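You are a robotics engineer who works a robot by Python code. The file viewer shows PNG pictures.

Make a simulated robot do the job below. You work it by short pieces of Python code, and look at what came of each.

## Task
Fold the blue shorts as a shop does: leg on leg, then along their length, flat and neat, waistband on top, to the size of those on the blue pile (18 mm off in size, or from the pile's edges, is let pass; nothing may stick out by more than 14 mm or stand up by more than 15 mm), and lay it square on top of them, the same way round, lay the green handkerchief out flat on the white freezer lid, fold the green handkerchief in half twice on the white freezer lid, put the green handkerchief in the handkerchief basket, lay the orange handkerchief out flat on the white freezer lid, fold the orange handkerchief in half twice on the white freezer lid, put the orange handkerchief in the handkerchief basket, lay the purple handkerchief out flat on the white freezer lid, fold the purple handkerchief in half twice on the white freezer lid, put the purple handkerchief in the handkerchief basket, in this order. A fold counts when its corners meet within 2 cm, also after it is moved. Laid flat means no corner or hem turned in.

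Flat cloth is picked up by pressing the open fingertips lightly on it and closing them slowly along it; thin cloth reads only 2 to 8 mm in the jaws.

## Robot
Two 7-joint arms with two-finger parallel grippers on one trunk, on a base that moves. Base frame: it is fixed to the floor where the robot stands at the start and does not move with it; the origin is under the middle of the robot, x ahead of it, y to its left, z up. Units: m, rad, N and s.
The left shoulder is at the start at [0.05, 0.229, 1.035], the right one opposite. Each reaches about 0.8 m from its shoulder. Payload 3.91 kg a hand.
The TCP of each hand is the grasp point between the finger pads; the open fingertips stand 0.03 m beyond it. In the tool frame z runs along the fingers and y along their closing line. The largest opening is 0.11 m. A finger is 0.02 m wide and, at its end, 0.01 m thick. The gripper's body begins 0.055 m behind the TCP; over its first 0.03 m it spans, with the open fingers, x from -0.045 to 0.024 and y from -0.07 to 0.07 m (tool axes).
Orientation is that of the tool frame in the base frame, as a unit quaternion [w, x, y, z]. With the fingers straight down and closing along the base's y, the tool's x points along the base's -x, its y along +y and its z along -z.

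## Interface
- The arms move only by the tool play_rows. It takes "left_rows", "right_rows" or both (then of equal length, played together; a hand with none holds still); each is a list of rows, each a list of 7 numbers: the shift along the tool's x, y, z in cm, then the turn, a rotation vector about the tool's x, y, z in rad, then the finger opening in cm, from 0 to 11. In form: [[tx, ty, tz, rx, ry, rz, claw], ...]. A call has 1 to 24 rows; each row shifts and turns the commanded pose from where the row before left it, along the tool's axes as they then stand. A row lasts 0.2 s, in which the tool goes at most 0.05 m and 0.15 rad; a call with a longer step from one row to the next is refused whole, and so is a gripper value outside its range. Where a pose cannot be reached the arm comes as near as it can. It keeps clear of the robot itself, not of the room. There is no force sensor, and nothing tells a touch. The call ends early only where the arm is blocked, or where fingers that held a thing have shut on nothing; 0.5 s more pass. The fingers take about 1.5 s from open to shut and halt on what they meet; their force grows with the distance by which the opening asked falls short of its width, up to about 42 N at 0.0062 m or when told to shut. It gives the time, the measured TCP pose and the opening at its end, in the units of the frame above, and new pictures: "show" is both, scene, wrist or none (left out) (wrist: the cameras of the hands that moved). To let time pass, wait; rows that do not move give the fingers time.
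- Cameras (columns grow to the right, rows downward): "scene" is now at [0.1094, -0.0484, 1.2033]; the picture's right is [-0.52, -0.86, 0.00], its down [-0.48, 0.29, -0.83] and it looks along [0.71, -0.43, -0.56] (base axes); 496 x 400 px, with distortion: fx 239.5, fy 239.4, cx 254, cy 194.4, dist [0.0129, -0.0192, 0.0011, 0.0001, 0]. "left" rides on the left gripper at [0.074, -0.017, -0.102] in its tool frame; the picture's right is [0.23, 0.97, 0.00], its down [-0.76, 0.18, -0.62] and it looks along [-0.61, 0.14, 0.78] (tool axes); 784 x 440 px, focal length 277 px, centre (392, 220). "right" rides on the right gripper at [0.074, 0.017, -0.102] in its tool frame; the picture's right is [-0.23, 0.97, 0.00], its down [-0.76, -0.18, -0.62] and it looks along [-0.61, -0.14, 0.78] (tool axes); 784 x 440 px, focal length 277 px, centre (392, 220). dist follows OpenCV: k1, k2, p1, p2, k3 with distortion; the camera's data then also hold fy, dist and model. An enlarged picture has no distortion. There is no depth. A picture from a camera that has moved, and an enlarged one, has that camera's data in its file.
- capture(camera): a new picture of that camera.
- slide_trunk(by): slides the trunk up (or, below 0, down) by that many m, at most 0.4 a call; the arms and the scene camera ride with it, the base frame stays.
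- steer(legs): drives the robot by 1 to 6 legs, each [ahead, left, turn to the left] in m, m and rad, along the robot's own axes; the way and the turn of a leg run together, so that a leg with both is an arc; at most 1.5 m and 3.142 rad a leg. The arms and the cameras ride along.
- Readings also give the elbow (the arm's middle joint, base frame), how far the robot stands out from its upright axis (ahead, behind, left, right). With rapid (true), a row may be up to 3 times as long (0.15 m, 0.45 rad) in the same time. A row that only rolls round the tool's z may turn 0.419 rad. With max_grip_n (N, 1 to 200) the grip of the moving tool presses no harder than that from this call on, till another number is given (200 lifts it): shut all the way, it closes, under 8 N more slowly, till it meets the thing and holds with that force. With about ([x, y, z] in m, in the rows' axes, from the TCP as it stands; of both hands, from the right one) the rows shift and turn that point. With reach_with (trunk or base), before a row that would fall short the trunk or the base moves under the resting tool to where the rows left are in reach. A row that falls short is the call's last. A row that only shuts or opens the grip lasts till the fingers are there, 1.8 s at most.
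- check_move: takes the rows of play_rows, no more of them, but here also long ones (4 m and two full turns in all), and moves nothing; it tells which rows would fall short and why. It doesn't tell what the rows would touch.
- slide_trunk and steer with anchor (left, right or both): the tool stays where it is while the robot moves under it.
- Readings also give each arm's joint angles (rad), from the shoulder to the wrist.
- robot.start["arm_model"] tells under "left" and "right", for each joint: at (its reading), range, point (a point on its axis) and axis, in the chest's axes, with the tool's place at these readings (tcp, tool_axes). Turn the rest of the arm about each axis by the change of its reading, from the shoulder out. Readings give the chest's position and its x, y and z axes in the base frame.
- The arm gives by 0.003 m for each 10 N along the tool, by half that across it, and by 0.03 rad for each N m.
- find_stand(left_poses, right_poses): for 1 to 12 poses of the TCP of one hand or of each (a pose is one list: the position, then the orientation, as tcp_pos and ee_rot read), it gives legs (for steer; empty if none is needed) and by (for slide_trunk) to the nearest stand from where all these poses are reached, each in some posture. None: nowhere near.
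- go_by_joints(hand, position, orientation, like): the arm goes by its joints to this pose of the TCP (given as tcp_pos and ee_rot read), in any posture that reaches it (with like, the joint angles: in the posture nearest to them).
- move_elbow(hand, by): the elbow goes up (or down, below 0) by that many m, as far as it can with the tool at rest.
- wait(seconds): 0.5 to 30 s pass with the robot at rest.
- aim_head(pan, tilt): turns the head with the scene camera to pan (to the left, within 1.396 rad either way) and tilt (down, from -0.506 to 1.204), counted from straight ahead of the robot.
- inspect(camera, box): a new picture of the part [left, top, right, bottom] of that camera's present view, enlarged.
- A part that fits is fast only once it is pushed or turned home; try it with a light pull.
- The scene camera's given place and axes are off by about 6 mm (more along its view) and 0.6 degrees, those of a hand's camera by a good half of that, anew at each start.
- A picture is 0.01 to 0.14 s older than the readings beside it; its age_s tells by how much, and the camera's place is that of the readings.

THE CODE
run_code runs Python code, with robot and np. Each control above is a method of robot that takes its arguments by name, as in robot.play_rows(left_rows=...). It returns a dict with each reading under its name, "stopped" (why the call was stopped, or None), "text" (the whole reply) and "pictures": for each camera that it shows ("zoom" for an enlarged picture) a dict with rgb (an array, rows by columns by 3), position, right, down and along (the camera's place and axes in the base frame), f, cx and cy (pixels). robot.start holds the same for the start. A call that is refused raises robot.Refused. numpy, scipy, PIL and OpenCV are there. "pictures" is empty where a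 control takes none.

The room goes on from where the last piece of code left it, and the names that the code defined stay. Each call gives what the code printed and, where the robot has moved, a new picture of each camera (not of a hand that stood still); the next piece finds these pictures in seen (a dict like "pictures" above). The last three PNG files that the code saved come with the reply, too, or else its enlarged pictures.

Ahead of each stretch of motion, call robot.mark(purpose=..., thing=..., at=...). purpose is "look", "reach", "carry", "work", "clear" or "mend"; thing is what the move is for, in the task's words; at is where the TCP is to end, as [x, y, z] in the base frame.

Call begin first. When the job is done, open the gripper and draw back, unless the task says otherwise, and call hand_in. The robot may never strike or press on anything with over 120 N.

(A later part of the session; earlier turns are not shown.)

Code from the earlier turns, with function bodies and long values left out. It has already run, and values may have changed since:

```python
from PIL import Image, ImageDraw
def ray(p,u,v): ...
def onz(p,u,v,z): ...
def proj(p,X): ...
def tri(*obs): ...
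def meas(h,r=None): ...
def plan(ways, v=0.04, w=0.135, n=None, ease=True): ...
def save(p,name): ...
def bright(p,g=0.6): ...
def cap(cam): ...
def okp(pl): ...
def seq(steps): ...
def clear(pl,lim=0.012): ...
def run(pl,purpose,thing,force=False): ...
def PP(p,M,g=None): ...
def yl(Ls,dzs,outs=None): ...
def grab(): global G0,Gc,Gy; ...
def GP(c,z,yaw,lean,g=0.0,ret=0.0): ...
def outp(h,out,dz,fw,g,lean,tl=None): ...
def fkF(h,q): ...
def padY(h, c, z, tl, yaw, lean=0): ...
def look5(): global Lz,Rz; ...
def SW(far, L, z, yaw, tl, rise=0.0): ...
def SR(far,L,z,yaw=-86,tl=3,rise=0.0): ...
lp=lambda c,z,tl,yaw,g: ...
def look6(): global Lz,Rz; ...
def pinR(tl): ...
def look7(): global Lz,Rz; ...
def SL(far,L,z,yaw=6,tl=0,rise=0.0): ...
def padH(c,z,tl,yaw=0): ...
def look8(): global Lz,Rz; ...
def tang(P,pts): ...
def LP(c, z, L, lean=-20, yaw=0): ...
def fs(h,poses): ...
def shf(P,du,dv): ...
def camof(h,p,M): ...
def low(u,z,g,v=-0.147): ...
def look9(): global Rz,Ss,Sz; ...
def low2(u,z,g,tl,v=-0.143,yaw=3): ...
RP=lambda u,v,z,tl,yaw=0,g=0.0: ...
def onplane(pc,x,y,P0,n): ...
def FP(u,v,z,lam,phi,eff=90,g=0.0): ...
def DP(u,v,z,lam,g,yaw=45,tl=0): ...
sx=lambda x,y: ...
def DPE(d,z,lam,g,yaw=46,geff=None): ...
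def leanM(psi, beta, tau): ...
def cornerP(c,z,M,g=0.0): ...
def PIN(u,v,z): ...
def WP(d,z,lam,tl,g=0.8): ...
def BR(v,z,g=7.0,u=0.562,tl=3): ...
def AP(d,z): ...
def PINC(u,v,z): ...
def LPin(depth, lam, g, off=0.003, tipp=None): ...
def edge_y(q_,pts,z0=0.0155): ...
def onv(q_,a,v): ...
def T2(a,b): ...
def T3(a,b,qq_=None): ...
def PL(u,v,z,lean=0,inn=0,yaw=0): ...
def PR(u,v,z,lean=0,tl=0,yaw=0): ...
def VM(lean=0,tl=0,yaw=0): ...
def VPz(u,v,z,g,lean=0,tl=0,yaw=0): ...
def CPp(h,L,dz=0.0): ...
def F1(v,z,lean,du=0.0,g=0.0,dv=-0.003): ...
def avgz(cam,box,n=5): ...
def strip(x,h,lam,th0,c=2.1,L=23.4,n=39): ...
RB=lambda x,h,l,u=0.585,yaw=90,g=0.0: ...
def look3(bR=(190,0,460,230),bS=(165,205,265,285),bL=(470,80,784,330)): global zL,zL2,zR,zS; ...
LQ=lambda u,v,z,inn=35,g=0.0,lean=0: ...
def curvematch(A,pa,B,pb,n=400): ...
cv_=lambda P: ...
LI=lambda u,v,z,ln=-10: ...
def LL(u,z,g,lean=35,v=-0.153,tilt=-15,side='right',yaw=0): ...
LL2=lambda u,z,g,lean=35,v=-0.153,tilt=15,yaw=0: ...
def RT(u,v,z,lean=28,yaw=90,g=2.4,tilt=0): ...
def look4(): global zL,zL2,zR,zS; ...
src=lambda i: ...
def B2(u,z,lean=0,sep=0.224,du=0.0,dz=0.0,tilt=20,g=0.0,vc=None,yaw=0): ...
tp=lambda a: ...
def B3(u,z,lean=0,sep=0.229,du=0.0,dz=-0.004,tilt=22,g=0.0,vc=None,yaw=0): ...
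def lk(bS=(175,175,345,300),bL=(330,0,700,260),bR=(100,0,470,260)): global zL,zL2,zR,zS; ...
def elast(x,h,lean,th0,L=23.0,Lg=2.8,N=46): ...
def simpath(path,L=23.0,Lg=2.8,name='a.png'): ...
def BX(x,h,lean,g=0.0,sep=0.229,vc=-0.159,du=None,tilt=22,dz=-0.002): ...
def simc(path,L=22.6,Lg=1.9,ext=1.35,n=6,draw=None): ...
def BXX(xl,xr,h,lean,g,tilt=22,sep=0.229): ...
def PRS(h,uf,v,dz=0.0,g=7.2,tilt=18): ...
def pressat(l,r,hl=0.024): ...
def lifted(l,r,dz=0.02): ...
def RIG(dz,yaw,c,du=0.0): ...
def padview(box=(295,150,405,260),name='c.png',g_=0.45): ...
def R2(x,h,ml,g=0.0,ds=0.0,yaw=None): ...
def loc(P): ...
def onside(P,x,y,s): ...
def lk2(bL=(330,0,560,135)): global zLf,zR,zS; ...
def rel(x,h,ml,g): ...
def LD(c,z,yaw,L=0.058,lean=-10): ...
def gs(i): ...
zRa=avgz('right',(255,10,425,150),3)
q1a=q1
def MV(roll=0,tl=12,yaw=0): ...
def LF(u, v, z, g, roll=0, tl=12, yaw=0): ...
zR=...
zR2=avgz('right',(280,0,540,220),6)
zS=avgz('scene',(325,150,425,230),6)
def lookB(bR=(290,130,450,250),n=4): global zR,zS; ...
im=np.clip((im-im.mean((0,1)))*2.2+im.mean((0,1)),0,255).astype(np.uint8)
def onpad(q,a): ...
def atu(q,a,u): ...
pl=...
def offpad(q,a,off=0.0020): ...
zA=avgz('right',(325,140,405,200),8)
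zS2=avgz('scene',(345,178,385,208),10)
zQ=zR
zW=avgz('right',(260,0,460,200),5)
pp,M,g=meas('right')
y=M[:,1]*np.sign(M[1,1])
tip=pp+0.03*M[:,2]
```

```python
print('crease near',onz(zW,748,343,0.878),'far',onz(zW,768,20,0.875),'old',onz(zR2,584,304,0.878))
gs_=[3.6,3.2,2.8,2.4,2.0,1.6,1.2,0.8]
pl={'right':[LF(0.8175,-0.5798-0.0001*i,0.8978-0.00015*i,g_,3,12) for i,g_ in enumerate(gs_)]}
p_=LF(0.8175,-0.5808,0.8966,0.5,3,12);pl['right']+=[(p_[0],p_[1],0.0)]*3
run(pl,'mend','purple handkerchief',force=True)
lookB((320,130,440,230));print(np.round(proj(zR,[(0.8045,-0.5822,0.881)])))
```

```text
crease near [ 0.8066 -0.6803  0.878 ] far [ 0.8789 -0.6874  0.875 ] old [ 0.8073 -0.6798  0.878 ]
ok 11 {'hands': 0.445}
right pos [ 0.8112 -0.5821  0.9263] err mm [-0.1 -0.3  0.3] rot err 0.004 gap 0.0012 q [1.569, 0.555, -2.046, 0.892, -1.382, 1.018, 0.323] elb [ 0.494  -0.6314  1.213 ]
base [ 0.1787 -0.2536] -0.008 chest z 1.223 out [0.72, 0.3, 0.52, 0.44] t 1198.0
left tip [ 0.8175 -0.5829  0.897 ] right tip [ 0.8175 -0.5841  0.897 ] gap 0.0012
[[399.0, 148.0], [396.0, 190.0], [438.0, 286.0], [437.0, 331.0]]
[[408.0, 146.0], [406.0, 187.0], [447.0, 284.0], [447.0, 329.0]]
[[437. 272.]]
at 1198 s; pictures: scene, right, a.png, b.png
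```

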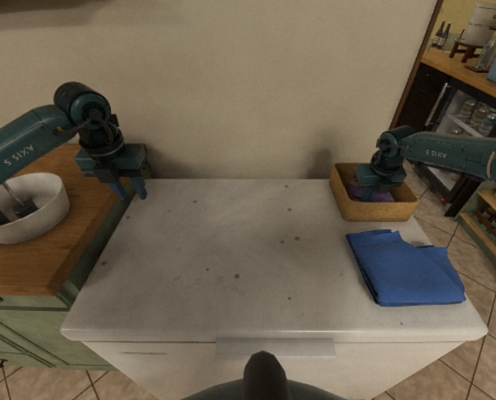

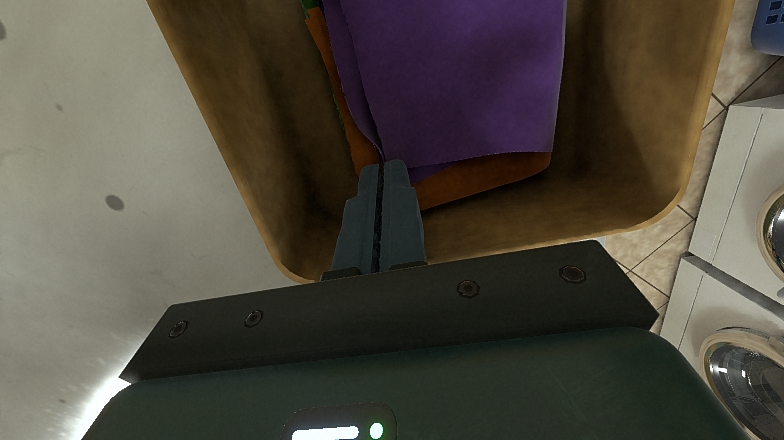

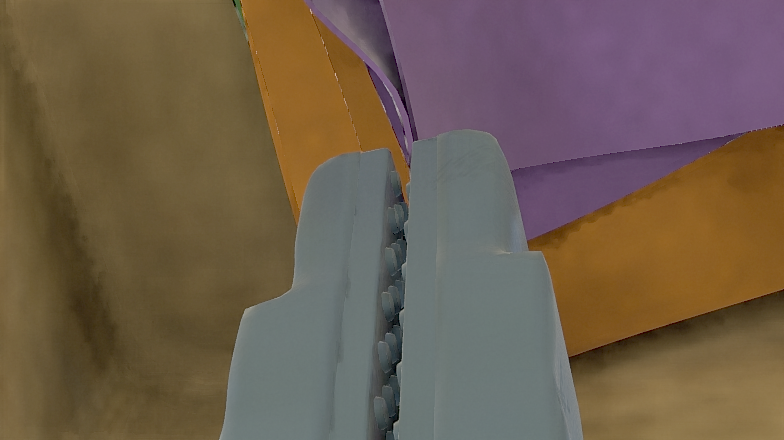

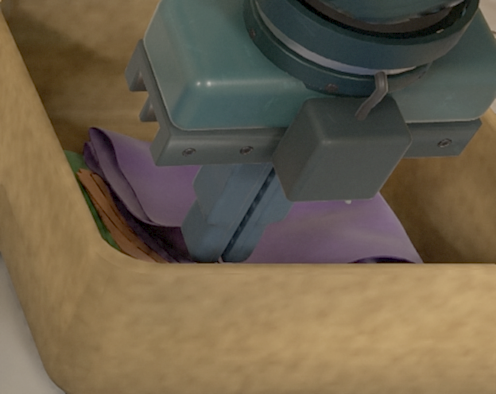

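```python
def CP(u,v,z,roll=3,tl=12,yaw=0,g=0.0): return PP((u,v,z),MV(roll,tl,yaw),g)
pl=plan({'right':[CP(0.8205,-0.591,0.904,4),CP(0.8235,-0.601,0.909,6)]},v=0.006,w=0.05)
run(pl,'mend','purple handkerchief',force=True)
def lookC(n=4):
    global zW,zS
    zW=avgz('right',(250,0,560,240),n);save(bright(zW,0.5),'a.png')
    zS=avgz('scene',(343,172,403,212),8);save(bright(zS,0.55),'b.png')
    pp,M,g=meas('right');print('tips',np.round(pp+0.03*M[:,2],4),'gap',g)
    print('old crease near/far, c1',np.round(proj(zW,[(0.8066,-0.6803,0.878),(0.8789,-0.6874,0.875),(0.8045,-0.5822,0.881)])).tolist())
lookC()
```

```text
ok 4 {'hands': 0.447}
right pos [ 0.8171 -0.5985  0.9375] err mm [-0.2 -0.5 -0.7] rot err 0.002 gap 0.0012 q [1.585, 0.541, -2.059, 0.845, -1.403, 1.051, 0.3] elb [ 0.4965 -0.6272  1.217 ]
base [ 0.1787 -0.2536] -0.008 chest z 1.223 out [0.72, 0.3, 0.52, 0.44] t 1199.3
tips [ 0.8234 -0.6015  0.9083] gap 0.0012
old crease near/far, c1 [[580.0, 297.0], [588.0, 58.0], [315.0, 368.0]]
at 1199 s; pictures: scene, right, a.png, b.png
```

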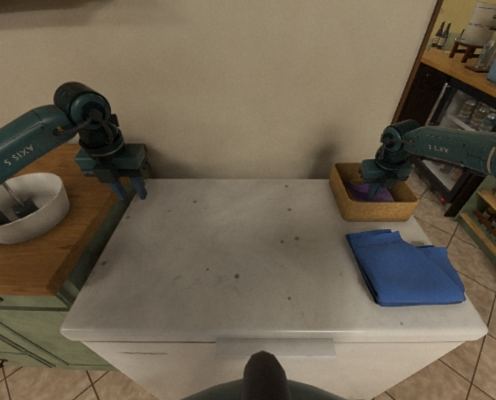

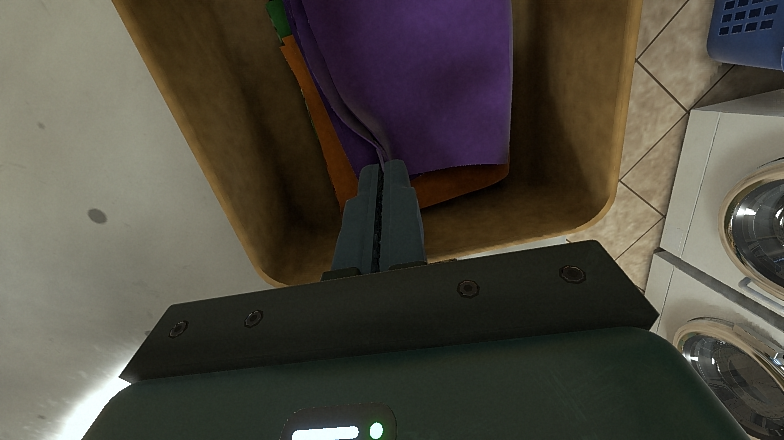

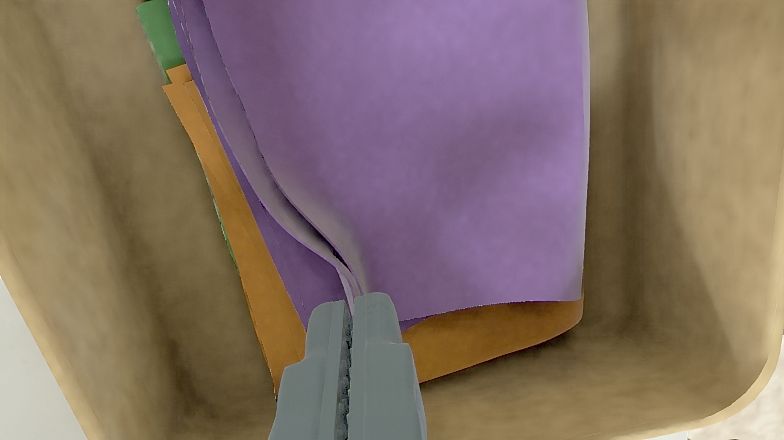

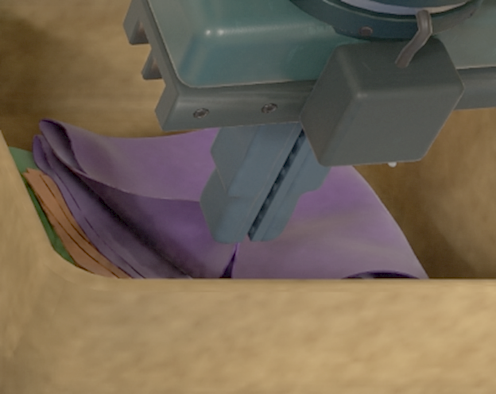

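```python
pl=plan({'right':[CP(0.828,-0.610,0.925,7),CP(0.833,-0.624,0.946,8)]},v=0.009,w=0.05)
run(pl,'mend','purple handkerchief',force=True)
lookC()
```

```text
ok 5 {'hands': 0.457}
right pos [ 0.8272 -0.6203  0.9748] err mm [ 0.4 -0.3 -0.3] rot err 0.004 gap 0.0012 q [1.632, 0.538, -2.044, 0.773, -1.395, 1.124, 0.222] elb [ 0.4972 -0.6262  1.23  ]
base [ 0.1787 -0.2536] -0.008 chest z 1.223 out [0.73, 0.3, 0.52, 0.44] t 1200.6
tips [ 0.8335 -0.6243  0.9458] gap 0.0012
old crease near/far, c1 [[486.0, 311.0], [478.0, 124.0], [270.0, 371.0]]
at 1202 s; pictures: scene, right, a.png, b.png
```

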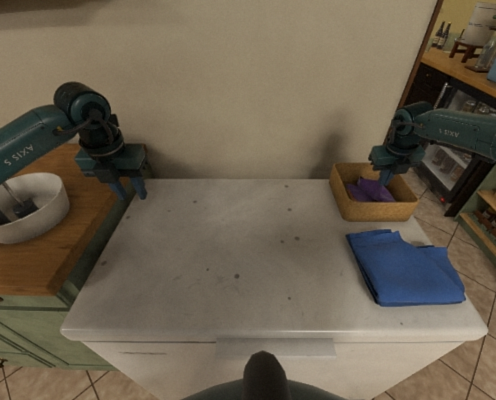

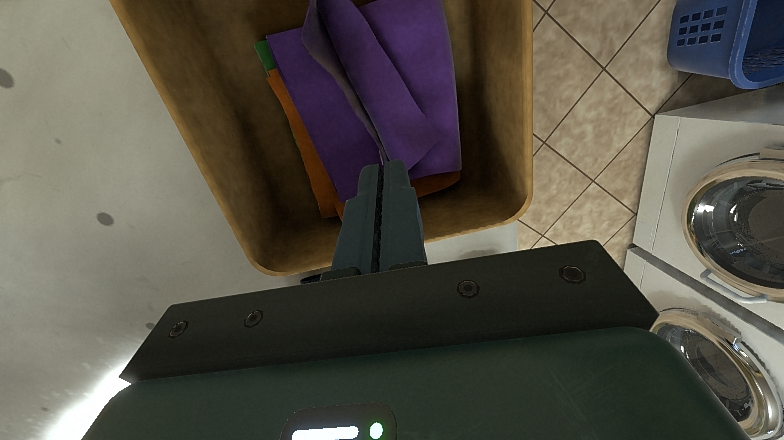

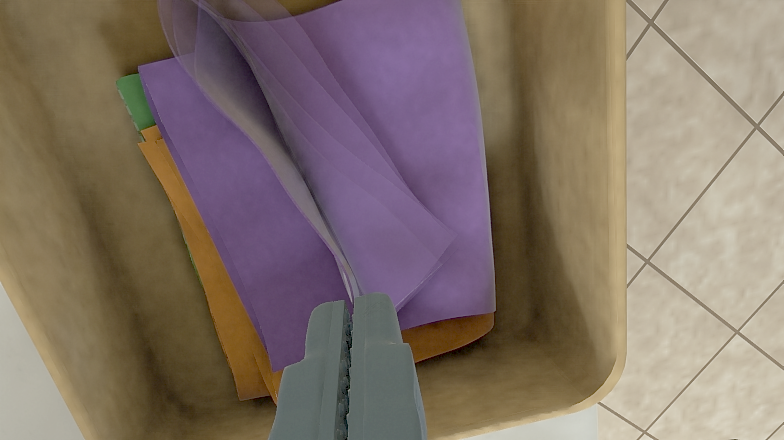

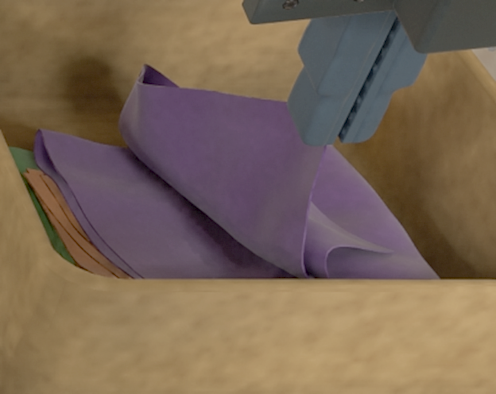

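```python
lookC();a=cap('right');save(bright(a,0.6),'c.png');zW1,zS1=zW,zS
```

```text
tips [ 0.8335 -0.6243  0.9458] gap 0.0012
old crease near/far, c1 [[486.0, 311.0], [478.0, 124.0], [270.0, 371.0]]
at 1202 s; pictures: a.png, b.png, c.png
```

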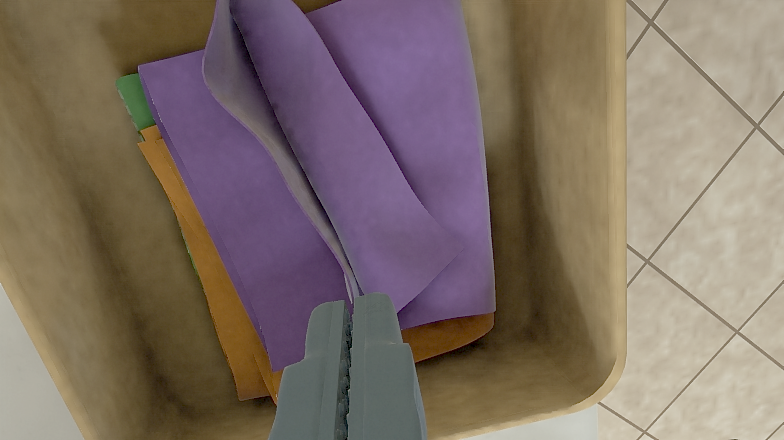

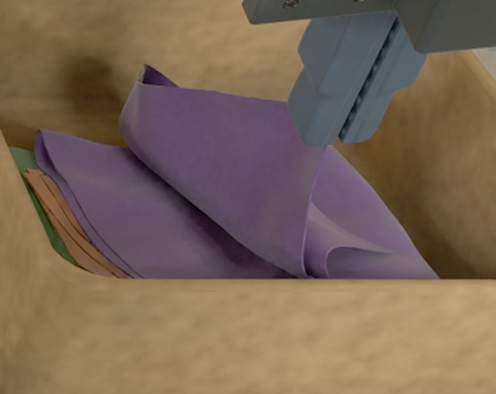

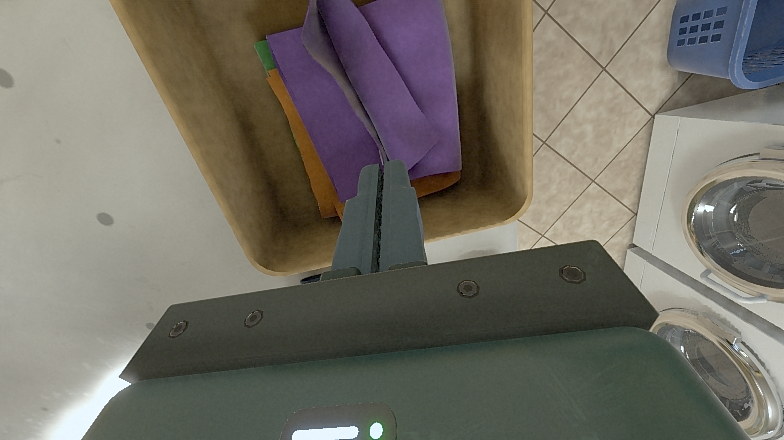

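```python
pl=plan({'right':[CP(0.8305,-0.620,0.934,8),CP(0.826,-0.6115,0.920,7),CP(0.8215,-0.601,0.9085,6)]},v=0.008,w=0.05)
run(pl,'mend','purple handkerchief',force=True)
lookC(2);lookC()
```

```text
ok 6 {'hands': 0.455}
right pos [ 0.8164 -0.5979  0.9375] err mm [ 1.1  0.1 -0.2] rot err 0.004 gap 0.0012 q [1.602, 0.538, -2.1, 0.855, -1.372, 1.033, 0.304] elb [ 0.4963 -0.6264  1.2211]
base [ 0.1787 -0.2536] -0.008 chest z 1.2229 out [0.72, 0.3, 0.52, 0.44] t 1203.2
tips [ 0.8227 -0.6009  0.9083] gap 0.0012
old crease near/far, c1 [[582.0, 294.0], [591.0, 53.0], [317.0, 366.0]]
tips [ 0.8227 -0.6009  0.9083] gap 0.0012
old crease near/far, c1 [[582.0, 294.0], [591.0, 53.0], [317.0, 366.0]]
at 1203 s; pictures: scene, right, a.png, b.png
```

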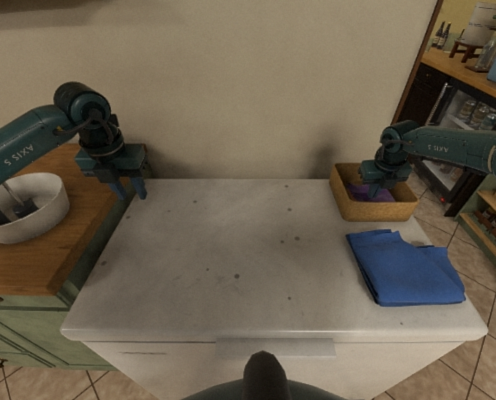

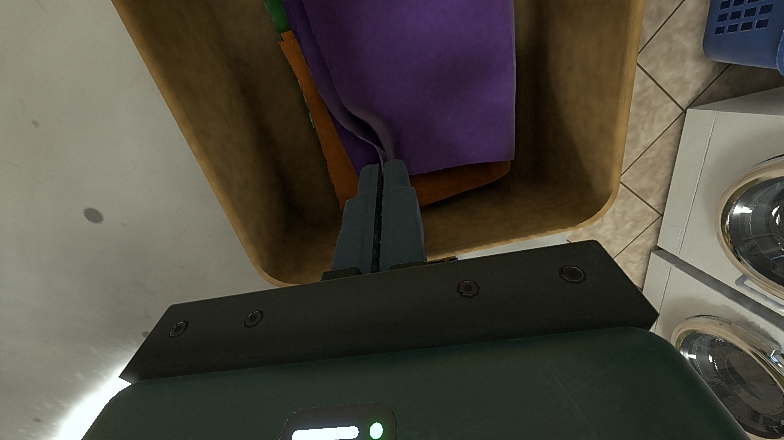

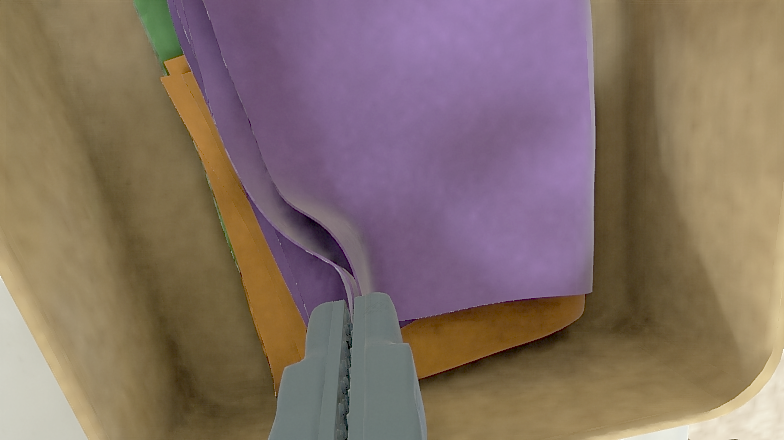

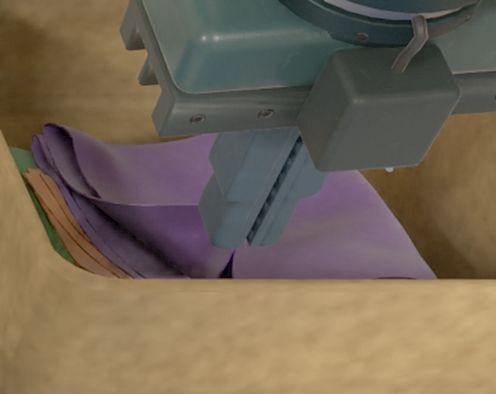

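```python
pl=seq([({'right':[CP(0.819,-0.5925,0.902,5),CP(0.8165,-0.585,0.897,4)]},dict(v=0.006,w=0.05)),
        ({'right':[CP(0.8165,-0.5845,0.897,4,g=1.2),CP(0.8165,-0.584,0.8975,4,g=2.4)]},dict(raw=True)),
        ({'right':[CP(0.818,-0.580,0.905,3,g=3.8),CP(0.820,-0.578,0.925,2,g=5.5)]},dict(v=0.008,w=0.05))])
run(pl,'mend','purple handkerchief',force=True)
lookB((300,130,450,225),6);zV1=zR
zW=avgz('right',(250,0,560,240),3);save(bright(zW,0.5),'c.png')
for nm,X in (('c3',(0.8112,-0.5633,0.8806)),('c2',(0.817,-0.574,0.8803)),('c1',(0.8045,-0.5822,0.881)),('or low',(0.7904,-0.5614,0.869))): print(nm,np.round(proj(zR,[X])[0]))
```

```text
ok 10 {'hands': 0.437}
right pos [ 0.8135 -0.5775  0.9546] err mm [-0.3 -0.5  0.3] rot err 0.005 gap 0.0551 q [1.632, 0.56, -2.061, 0.915, -1.344, 1.052, 0.326] elb [ 0.4932 -0.6329  1.2299]
base [ 0.1787 -0.2536] -0.008 chest z 1.2229 out [0.72, 0.3, 0.52, 0.45] t 1206.1
left tip [ 0.8199 -0.551   0.9243] right tip [ 0.8197 -0.606   0.9263] gap 0.0551
[[195.0, 206.0], [180.0, 251.0], [252.0, 343.0], [241.0, 392.0]]
[[668.0, 105.0], [680.0, 147.0], [691.0, 257.0], [702.0, 304.0]]
c3 [372. 214.]
c2 [431. 162.]
c1 [502. 230.]
or low [399. 313.]
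at 1206 s; pictures: scene, right, a.png, b.png, c.png
```

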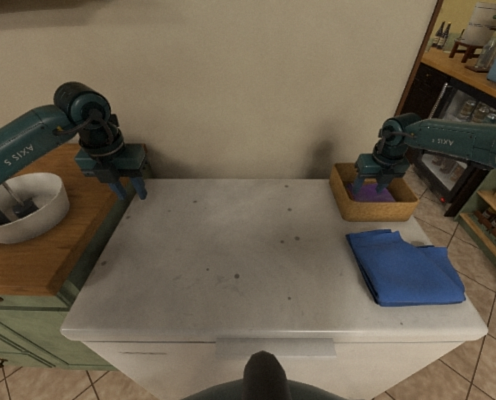

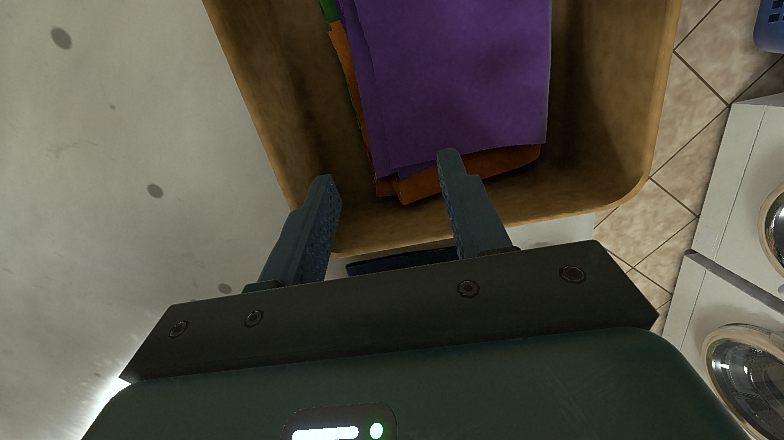

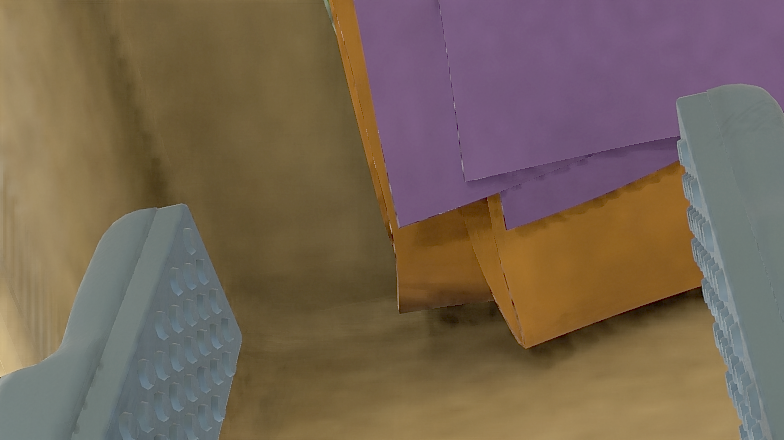

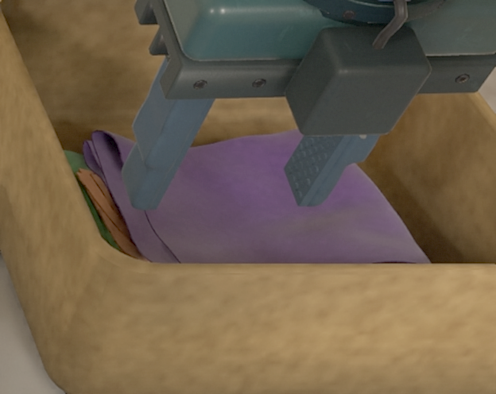

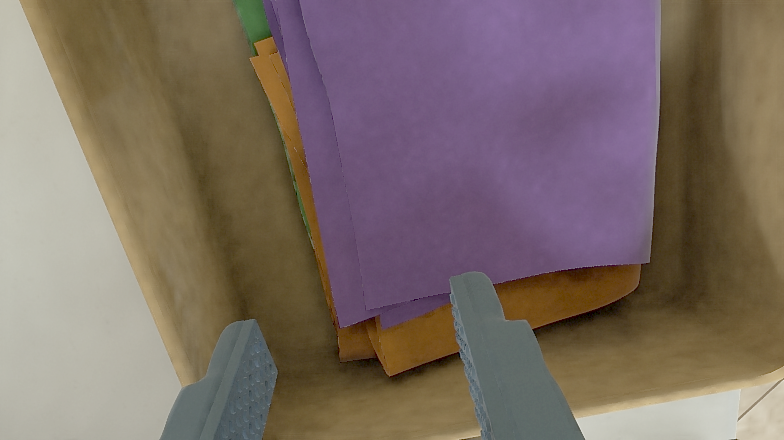

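```python
import itertools
for z_ in (0.879,0.882):
    C={'c3':onz(zV1,398,228,z_),'c2':onz(zV1,465,181,z_+0.001),'c1':onz(zV1,506,231,0.881),'c4':np.array([0.8137,-0.582,0.877])}
    print({k:np.round(v,4).tolist() for k,v in C.items()})
    print({a+b:round(100*np.linalg.norm(C[a]-C[b]),2) for a,b in itertools.combinations(C,2)})
print(np.round(proj(zV1,[C['c4']])))
zA=avgz('right',(362,152,422,187),8);save(bright(zA,0.45),'a.png')
zS=avgz('scene',(343,175,388,205),10);save(bright(zS,0.55),'b.png')
```

```text
{'c3': [0.8078, -0.5664, 0.879], 'c2': [0.813, -0.5783, 0.88], 'c1': [0.8042, -0.5827, 0.881], 'c4': [0.8137, -0.582, 0.877]}
{'c3c2': np.float64(1.3), 'c3c1': np.float64(1.68), 'c3c4': np.float64(1.68), 'c2c1': np.float64(0.99), 'c2c4': np.float64(0.48), 'c1c4': np.float64(1.03)}
{'c3': [0.8087, -0.5668, 0.882], 'c2': [0.8138, -0.5785, 0.883], 'c1': [0.8042, -0.5827, 0.881], 'c4': [0.8137, -0.582, 0.877]}
{'c3c2': np.float64(1.28), 'c3c1': np.float64(1.65), 'c3c4': np.float64(1.68), 'c2c1': np.float64(1.06), 'c2c4': np.float64(0.69), 'c1c4': np.float64(1.03)}
[[488. 166.]]
at 1206 s; pictures: a.png, b.png
```

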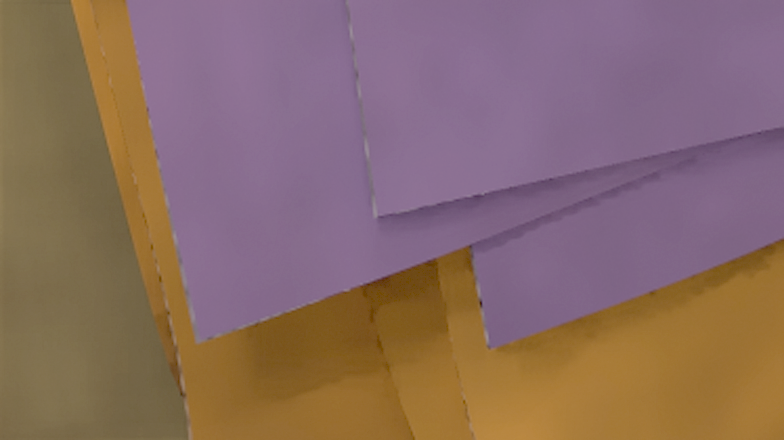

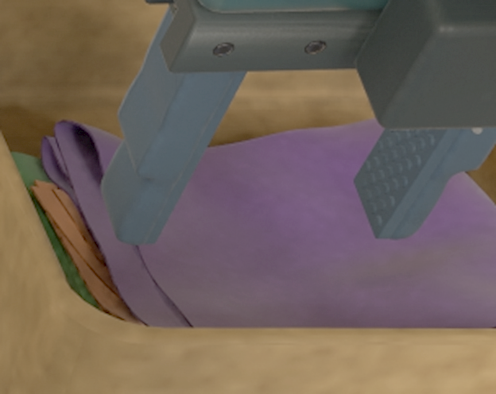

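```python
pl=plan({'right':[CP(0.815,-0.575,0.965,1,12,g=6.2),CP(0.765,-0.555,1.02,0,14,g=7.0)]},v=0.025,w=0.08)
run(pl,'clear','purple handkerchief')
a=cap('right');P_=proj(a,[(0.808,-0.5666,0.881),(0.90,-0.56,0.866),(0.92,-0.57,0.88)]);print(P_)
x,y=P_[0];zV2=avgz('right',(x-45,y-32,x+65,y+30),8);save(bright(zV2,0.5),'a.png')
x,y=P_[1];zV3=avgz('right',(x-45,y-40,x+65,y+22),8);save(bright(zV3,0.5),'b.png')
im=Image.fromarray(bright(zW1,0.45)['rgb'][290:410,200:380]).resize((900,600),Image.LANCZOS);im.save('c.png')
```

```text
ok 5 {'hands': 0.41}
right pos [ 0.7575 -0.5546  1.0486] err mm [-0.2  0.4 -0.5] rot err 0.003 gap 0.0696 q [1.895, 0.771, -2.063, 1.386, -1.422, 1.154, 0.562] elb [ 0.4462 -0.6862  1.2891]
base [ 0.1787 -0.2536] -0.008 chest z 1.2229 out [0.66, 0.3, 0.52, 0.5] t 1207.6
[[399.6862  89.9105]
 [370.0859 -25.2656]
 [373.8068 -68.5616]]
Traceback (most recent call last):
  File "code829", line 5, in <module>
    x,y=P_[1];zV3=avgz('right',(x-45,y-40,x+65,y+22),8);save(bright(zV3,0.5),'b.png')
                  ~~~~^^^^^^^^^^^^^^^^^^^^^^^^^^^^^^^^^
  File "code596", line 5, in avgz
    z=zf(cam,box);ims.append(z['rgb'].astype(float))
  File "code13", line 6, in zf
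    def zf(cam,box,name=None): return fix(fp(zoom(cam,[int(b) for b in box],name)),cam)
                                             ~~~~^^^^^^^^^^^^^^^^^^^^^^^^^^^^^^^^
  File "code2", line 57, in zoom
    p=robot.inspect(camera=cam,box=box)['pictures']['zoom']
      ~~~~~~~~~~~~~^^^^^^^^^^^^^^^^^^^^
Refused: -65 is not a number from 0 to 440
at 1208 s; pictures: scene, right, a.png
```

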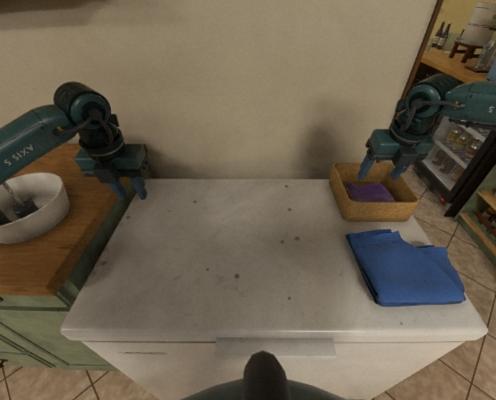

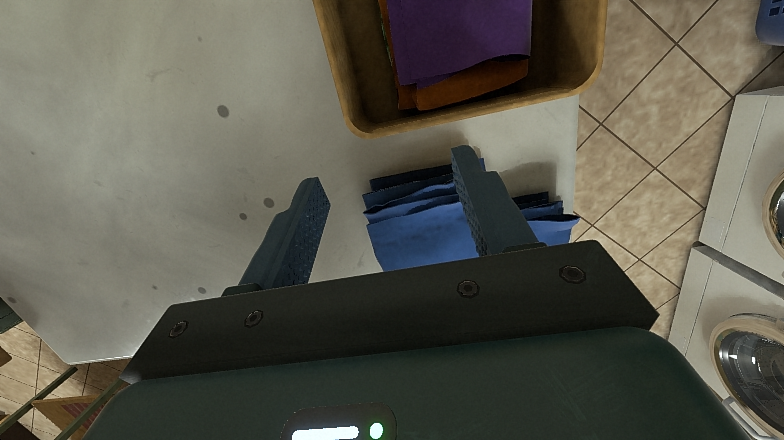

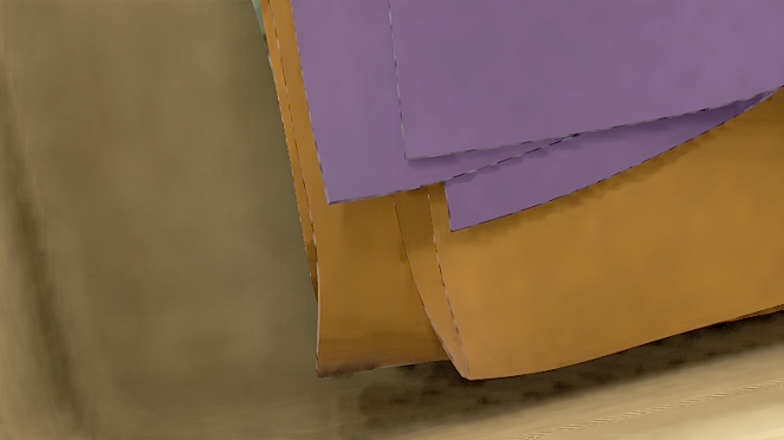

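```python
C={}
for nm,a_,b_ in (('c3',(398,228),(329,204)),('c2',(465,181),(406,159)),('c1',(506,231),(451,232)),('or low',(399,313),(317,376)),('or top',(525,348),(468,380))):
    X,e=tri((zV1,*a_),(zV2,*b_));C[nm]=X;print(nm,np.round(X,4),e)
print(np.round(100*np.linalg.norm(C['or low']-C['or top']),2),np.round(100*np.linalg.norm((C['or low']-C['or top'])[:2]),2))
D={k:C[k] for k in ('c1','c2','c3')};D['c4']=np.array([0.8137,-0.5828,0.8756])
print({a+b:round(float(100*np.linalg.norm(D[a]-D[b])),2) for a,b in itertools.combinations(D,2)})
im=Image.fromarray(bright(zW1,0.45)['rgb'][290:410,200:380]).resize((900,600),Image.LANCZOS);im.save('a.png')
print(np.round(proj(zW1,[D['c4'],D['c1']])))
zS=avgz('scene',(338,172,398,212),10);save(bright(zS,0.55),'b.png')
zS=avgz('scene',(330,215,480,320),4);save(bright(zS,0.7),'c.png')
```

```text
c3 [ 0.8111 -0.568   0.8901] [0.0, 0.0]
c2 [ 0.8141 -0.5785  0.884 ] [0.0001, 0.0001]
c1 [ 0.8046 -0.5826  0.882 ] [0.0001, 0.0001]
or low [ 0.7907 -0.5614  0.87  ] [0.0001, 0.0001]
or top [ 0.7867 -0.5816  0.8861] [0.0002, 0.0002]
2.61 2.06
{'c1c2': 1.06, 'c1c3': 1.8, 'c1c4': 1.11, 'c2c3': 1.26, 'c2c4': 0.94, 'c3c4': 2.09}
[[266. 348.]
 [271. 372.]]
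at 1208 s; pictures: a.png, b.png, c.png
```

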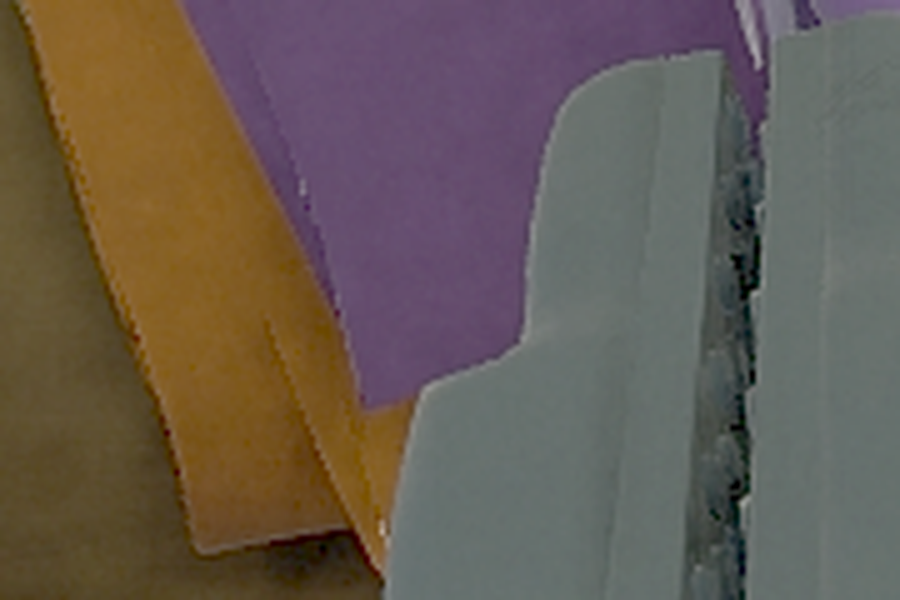

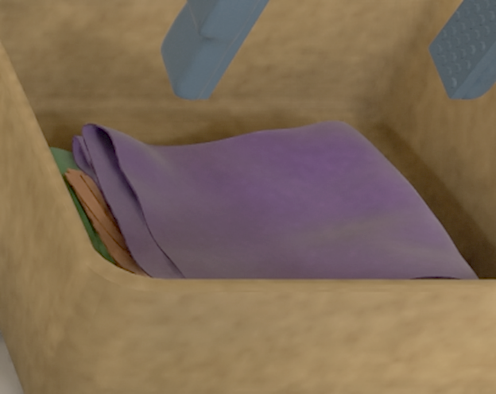

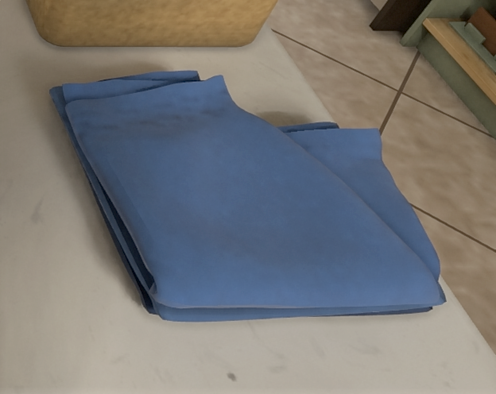

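```python
pl=plan({'right':[CP(0.76,-0.455,0.995,0,28,g=7.0)]},v=0.025,w=0.08)
run(pl,'look','purple handkerchief')
a=cap('right');P_=proj(a,[(0.808,-0.5666,0.881),(0.90,-0.56,0.866),(0.92,-0.57,0.88)]);print(P_)
x,y=P_[0];zV3=avgz('right',(x-45,y-34,x+65,y+28),8);save(bright(zV3,0.5),'a.png')
x,y=P_[1];zV4=avgz('right',(x-45,max(0,y-40),x+65,max(0,y-40)+62),8);save(bright(zV4,0.5),'b.png')
print(np.round(proj(zV3,[C['c3'],C['c2'],C['c1'],(0.8087,-0.5668,0.882)])))
```

```text
ok 5 {'hands': 0.31}
right pos [ 0.7457 -0.455   1.0213] err mm [-0.2  0.  -0.2] rot err 0.003 gap 0.0696 q [1.899, 0.667, -2.138, 1.681, -1.812, 0.93, 1.126] elb [ 0.4648 -0.6606  1.2941]
base [ 0.1787 -0.2536] -0.008 chest z 1.2226 out [0.61, 0.3, 0.52, 0.48] t 1209.0
[[518.4312  92.1084]
 [491.456  -13.382 ]
 [505.2138 -56.183 ]]
[[360. 191.]
 [431. 158.]
 [469. 238.]
 [328. 234.]]
at 1209 s; pictures: scene, right, a.png, b.png
```

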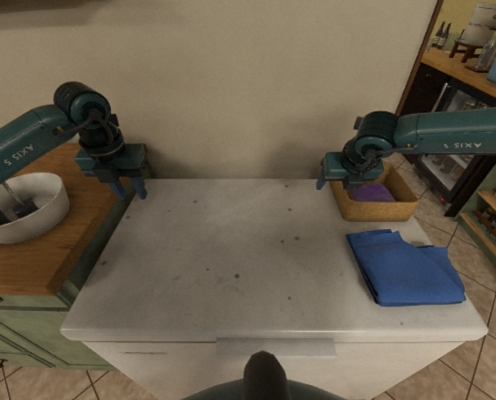

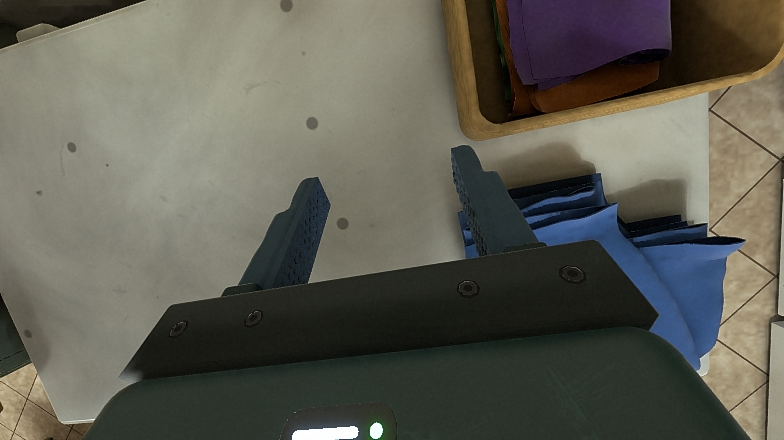

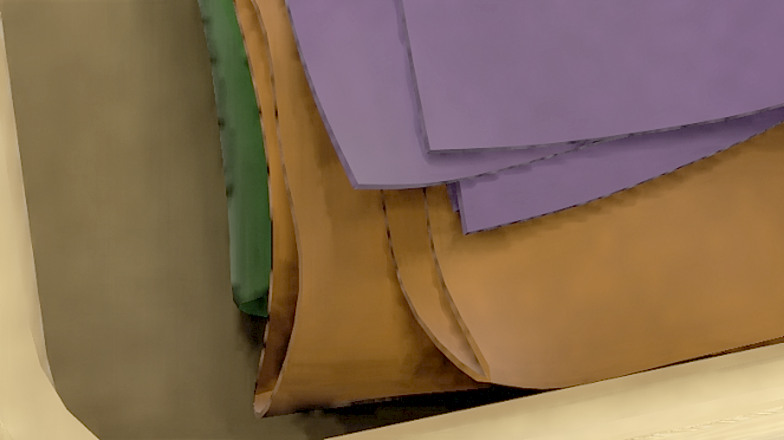

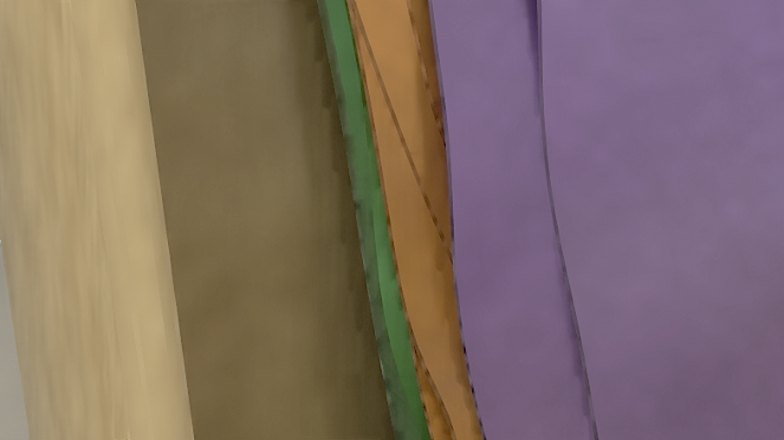

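```python
C={}
for nm,a_,b_,c_ in (('c3',(398,228),(329,204),(356,187)),('c2',(465,181),(406,159),(429,152)),('c1',(506,231),(451,232),(466,234))):
    X,e=tri((zV1,*a_),(zV2,*b_),(zV3,*c_));C[nm]=X;print(nm,np.round(X,4),e)
for z_ in (0.876,0.878,0.880):
    X=onz(zV3,452,211,z_);print(np.round(X,4),{k:round(float(100*np.linalg.norm(X-C[k])),2) for k in C},'in V1',np.round(proj(zV1,[X])),'V2',np.round(proj(zV2,[X])),'zRa',np.round(proj(zRa,[X])),'q1a',np.round(proj(q1a,[X])))
print({a+b:round(float(100*np.linalg.norm(C[a]-C[b])),2) for a,b in itertools.combinations(C,2)})
print(tri((zV3,452,211),(q1a,362,257)))
a=cap('right');x,y=proj(a,[C['c1']])[0];zV5=avgz('right',(x-40,y-28,x+35,y+14),16);save(bright(zV5,0.45),'a.png');save(bright(q1a,0.5),'b.png')
```

```text
c3 [ 0.8113 -0.5679  0.8902] [0.0002, 0.0002, 0.0004]
c2 [ 0.8143 -0.5784  0.8844] [0.0003, 0.0002, 0.0004]
c1 [ 0.8048 -0.5825  0.882 ] [0.0003, 0.0001, 0.0004]
[ 0.809  -0.5834  0.876 ] {'c3': 2.12, 'c2': 1.11, 'c1': 0.74} in V1 [[503. 191.]] V2 [[451. 194.]] zRa [[277. 215.]] q1a [[328. 278.]]
[ 0.8087 -0.5826  0.878 ] {'c3': 1.93, 'c2': 0.95, 'c1': 0.56} in V1 [[499. 198.]] V2 [[445. 198.]] zRa [[275. 213.]] q1a [[325. 273.]]
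[ 0.8084 -0.5818  0.88  ] {'c3': 1.75, 'c2': 0.82, 'c1': 0.42} in V1 [[494. 205.]] V2 [[440. 202.]] zRa [[273. 210.]] q1a [[322. 269.]]
{'c3c2': 1.25, 'c3c1': 1.8, 'c2c1': 1.07}
(array([ 0.8114, -0.5829,  0.8761]), [0.0025, 0.0025])
at 1209 s; pictures: a.png, b.png
```

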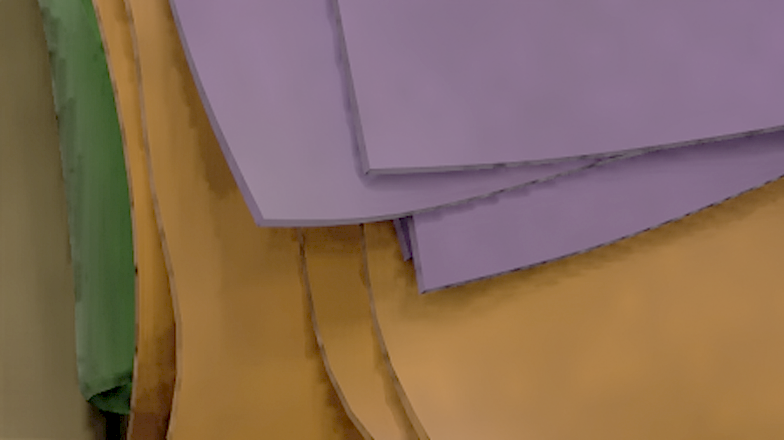

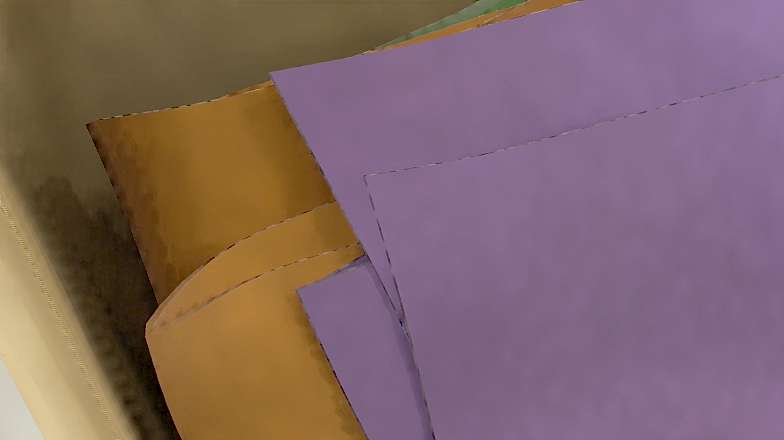

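```python
zL3=avgz('right',(595,10,705,90),12);save(bright(zL3,0.42),'a.png')
zS=avgz('scene',(368,180,404,210),14);save(bright(zS,0.5),'b.png');zS3=zS
save(bright(zW,0.5),'c.png')
print(np.round(proj(zL3,[(0.807,-0.683,z_) for z_ in (0.87,0.88)])))
```

```text
[[437. 293.]
 [494. 269.]]
at 1209 s; pictures: a.png, b.png, c.png
```

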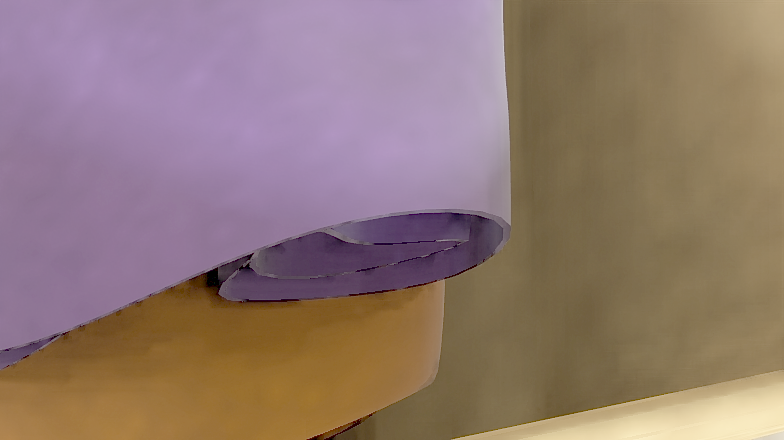

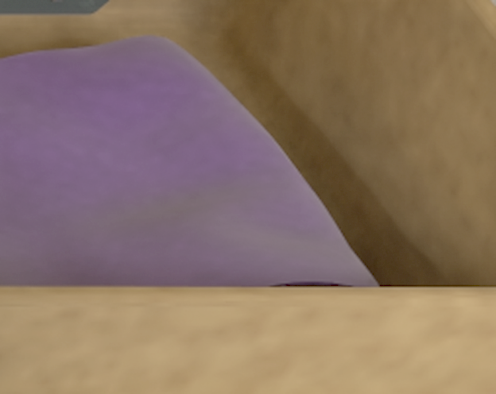

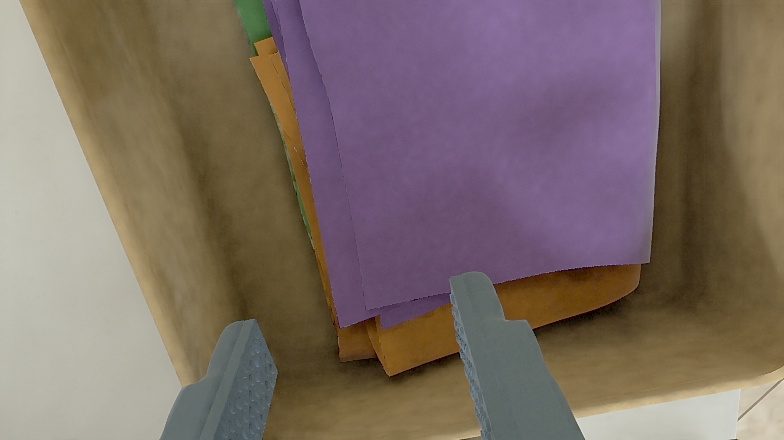

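```python
print(np.round(curvematch(zS3,[(280,285),(310,282),(340,285)],zL3,[(330,228),(380,214),(420,209),(455,209),(490,215),(508,226)]),4))
print(tri((zL3,510,228),(zW,650,262)))
zW2=zW
pl=plan({'right':[CP(0.80,-0.58,0.985,1,17,g=3.5),CP(0.821,-0.655,0.945,2,12,g=1.0),CP(0.821,-0.662,0.905,3,12,g=0.3)]},v=0.025,w=0.09)
nx={'right':[CP(0.821,-0.662,0.876,3,12,g=0.3),CP(0.821,-0.672,0.876,3,12,g=0.3)]};print(clear(nx),okp(nx))
run(pl,'mend','purple handkerchief')
def lookD(n=5):
    global zW,zR,zS,zK
    a=cap('right');x,y=proj(a,[(0.81,-0.575,0.884)])[0]
    zR=avgz('right',(x-55,y-33,x+60,y+32),n);save(bright(zR,0.5),'a.png')
    zK=avgz('right',(290,110,490,222),n);save(bright(zK,0.5),'b.png')
    zS=avgz('scene',(343,175,405,212),8);save(bright(zS,0.55),'c.png')
    pp,M,g=meas('right');print('tips',np.round(pp+0.03*M[:,2],4),'gap',g)
    print('old c3,c2,c1',np.round(proj(zR,[C['c3'],C['c2'],C['c1']])).tolist())
lookD()
```

```text
[[ 0.8163 -0.6595  0.8881  0.    ]
 [ 0.8157 -0.6655  0.8896  0.    ]
 [ 0.8139 -0.6714  0.8903  0.    ]]
(array([ 0.8103, -0.6788,  0.8887]), [0.0004, 0.0004])
{'hands': 0.526} ok
ok 11 {'hands': 0.329}
right pos [ 0.8154 -0.661   0.9345] err mm [ 0.7 -0.5  0.2] rot err 0.004 gap 0.0035 q [1.536, 0.597, -2.011, 0.682, -1.29, 1.056, 0.058] elb [ 0.4871 -0.6424  1.204 ]
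base [ 0.1787 -0.2536] -0.008 chest z 1.2227 out [0.72, 0.3, 0.52, 0.46] t 1211.7
tips [ 0.8217 -0.6626  0.9052] gap 0.0035
old c3,c2,c1 [[275.0, 260.0], [391.0, 184.0], [480.0, 251.0]]
at 1212 s; pictures: scene, right, a.png, b.png, c.png
```

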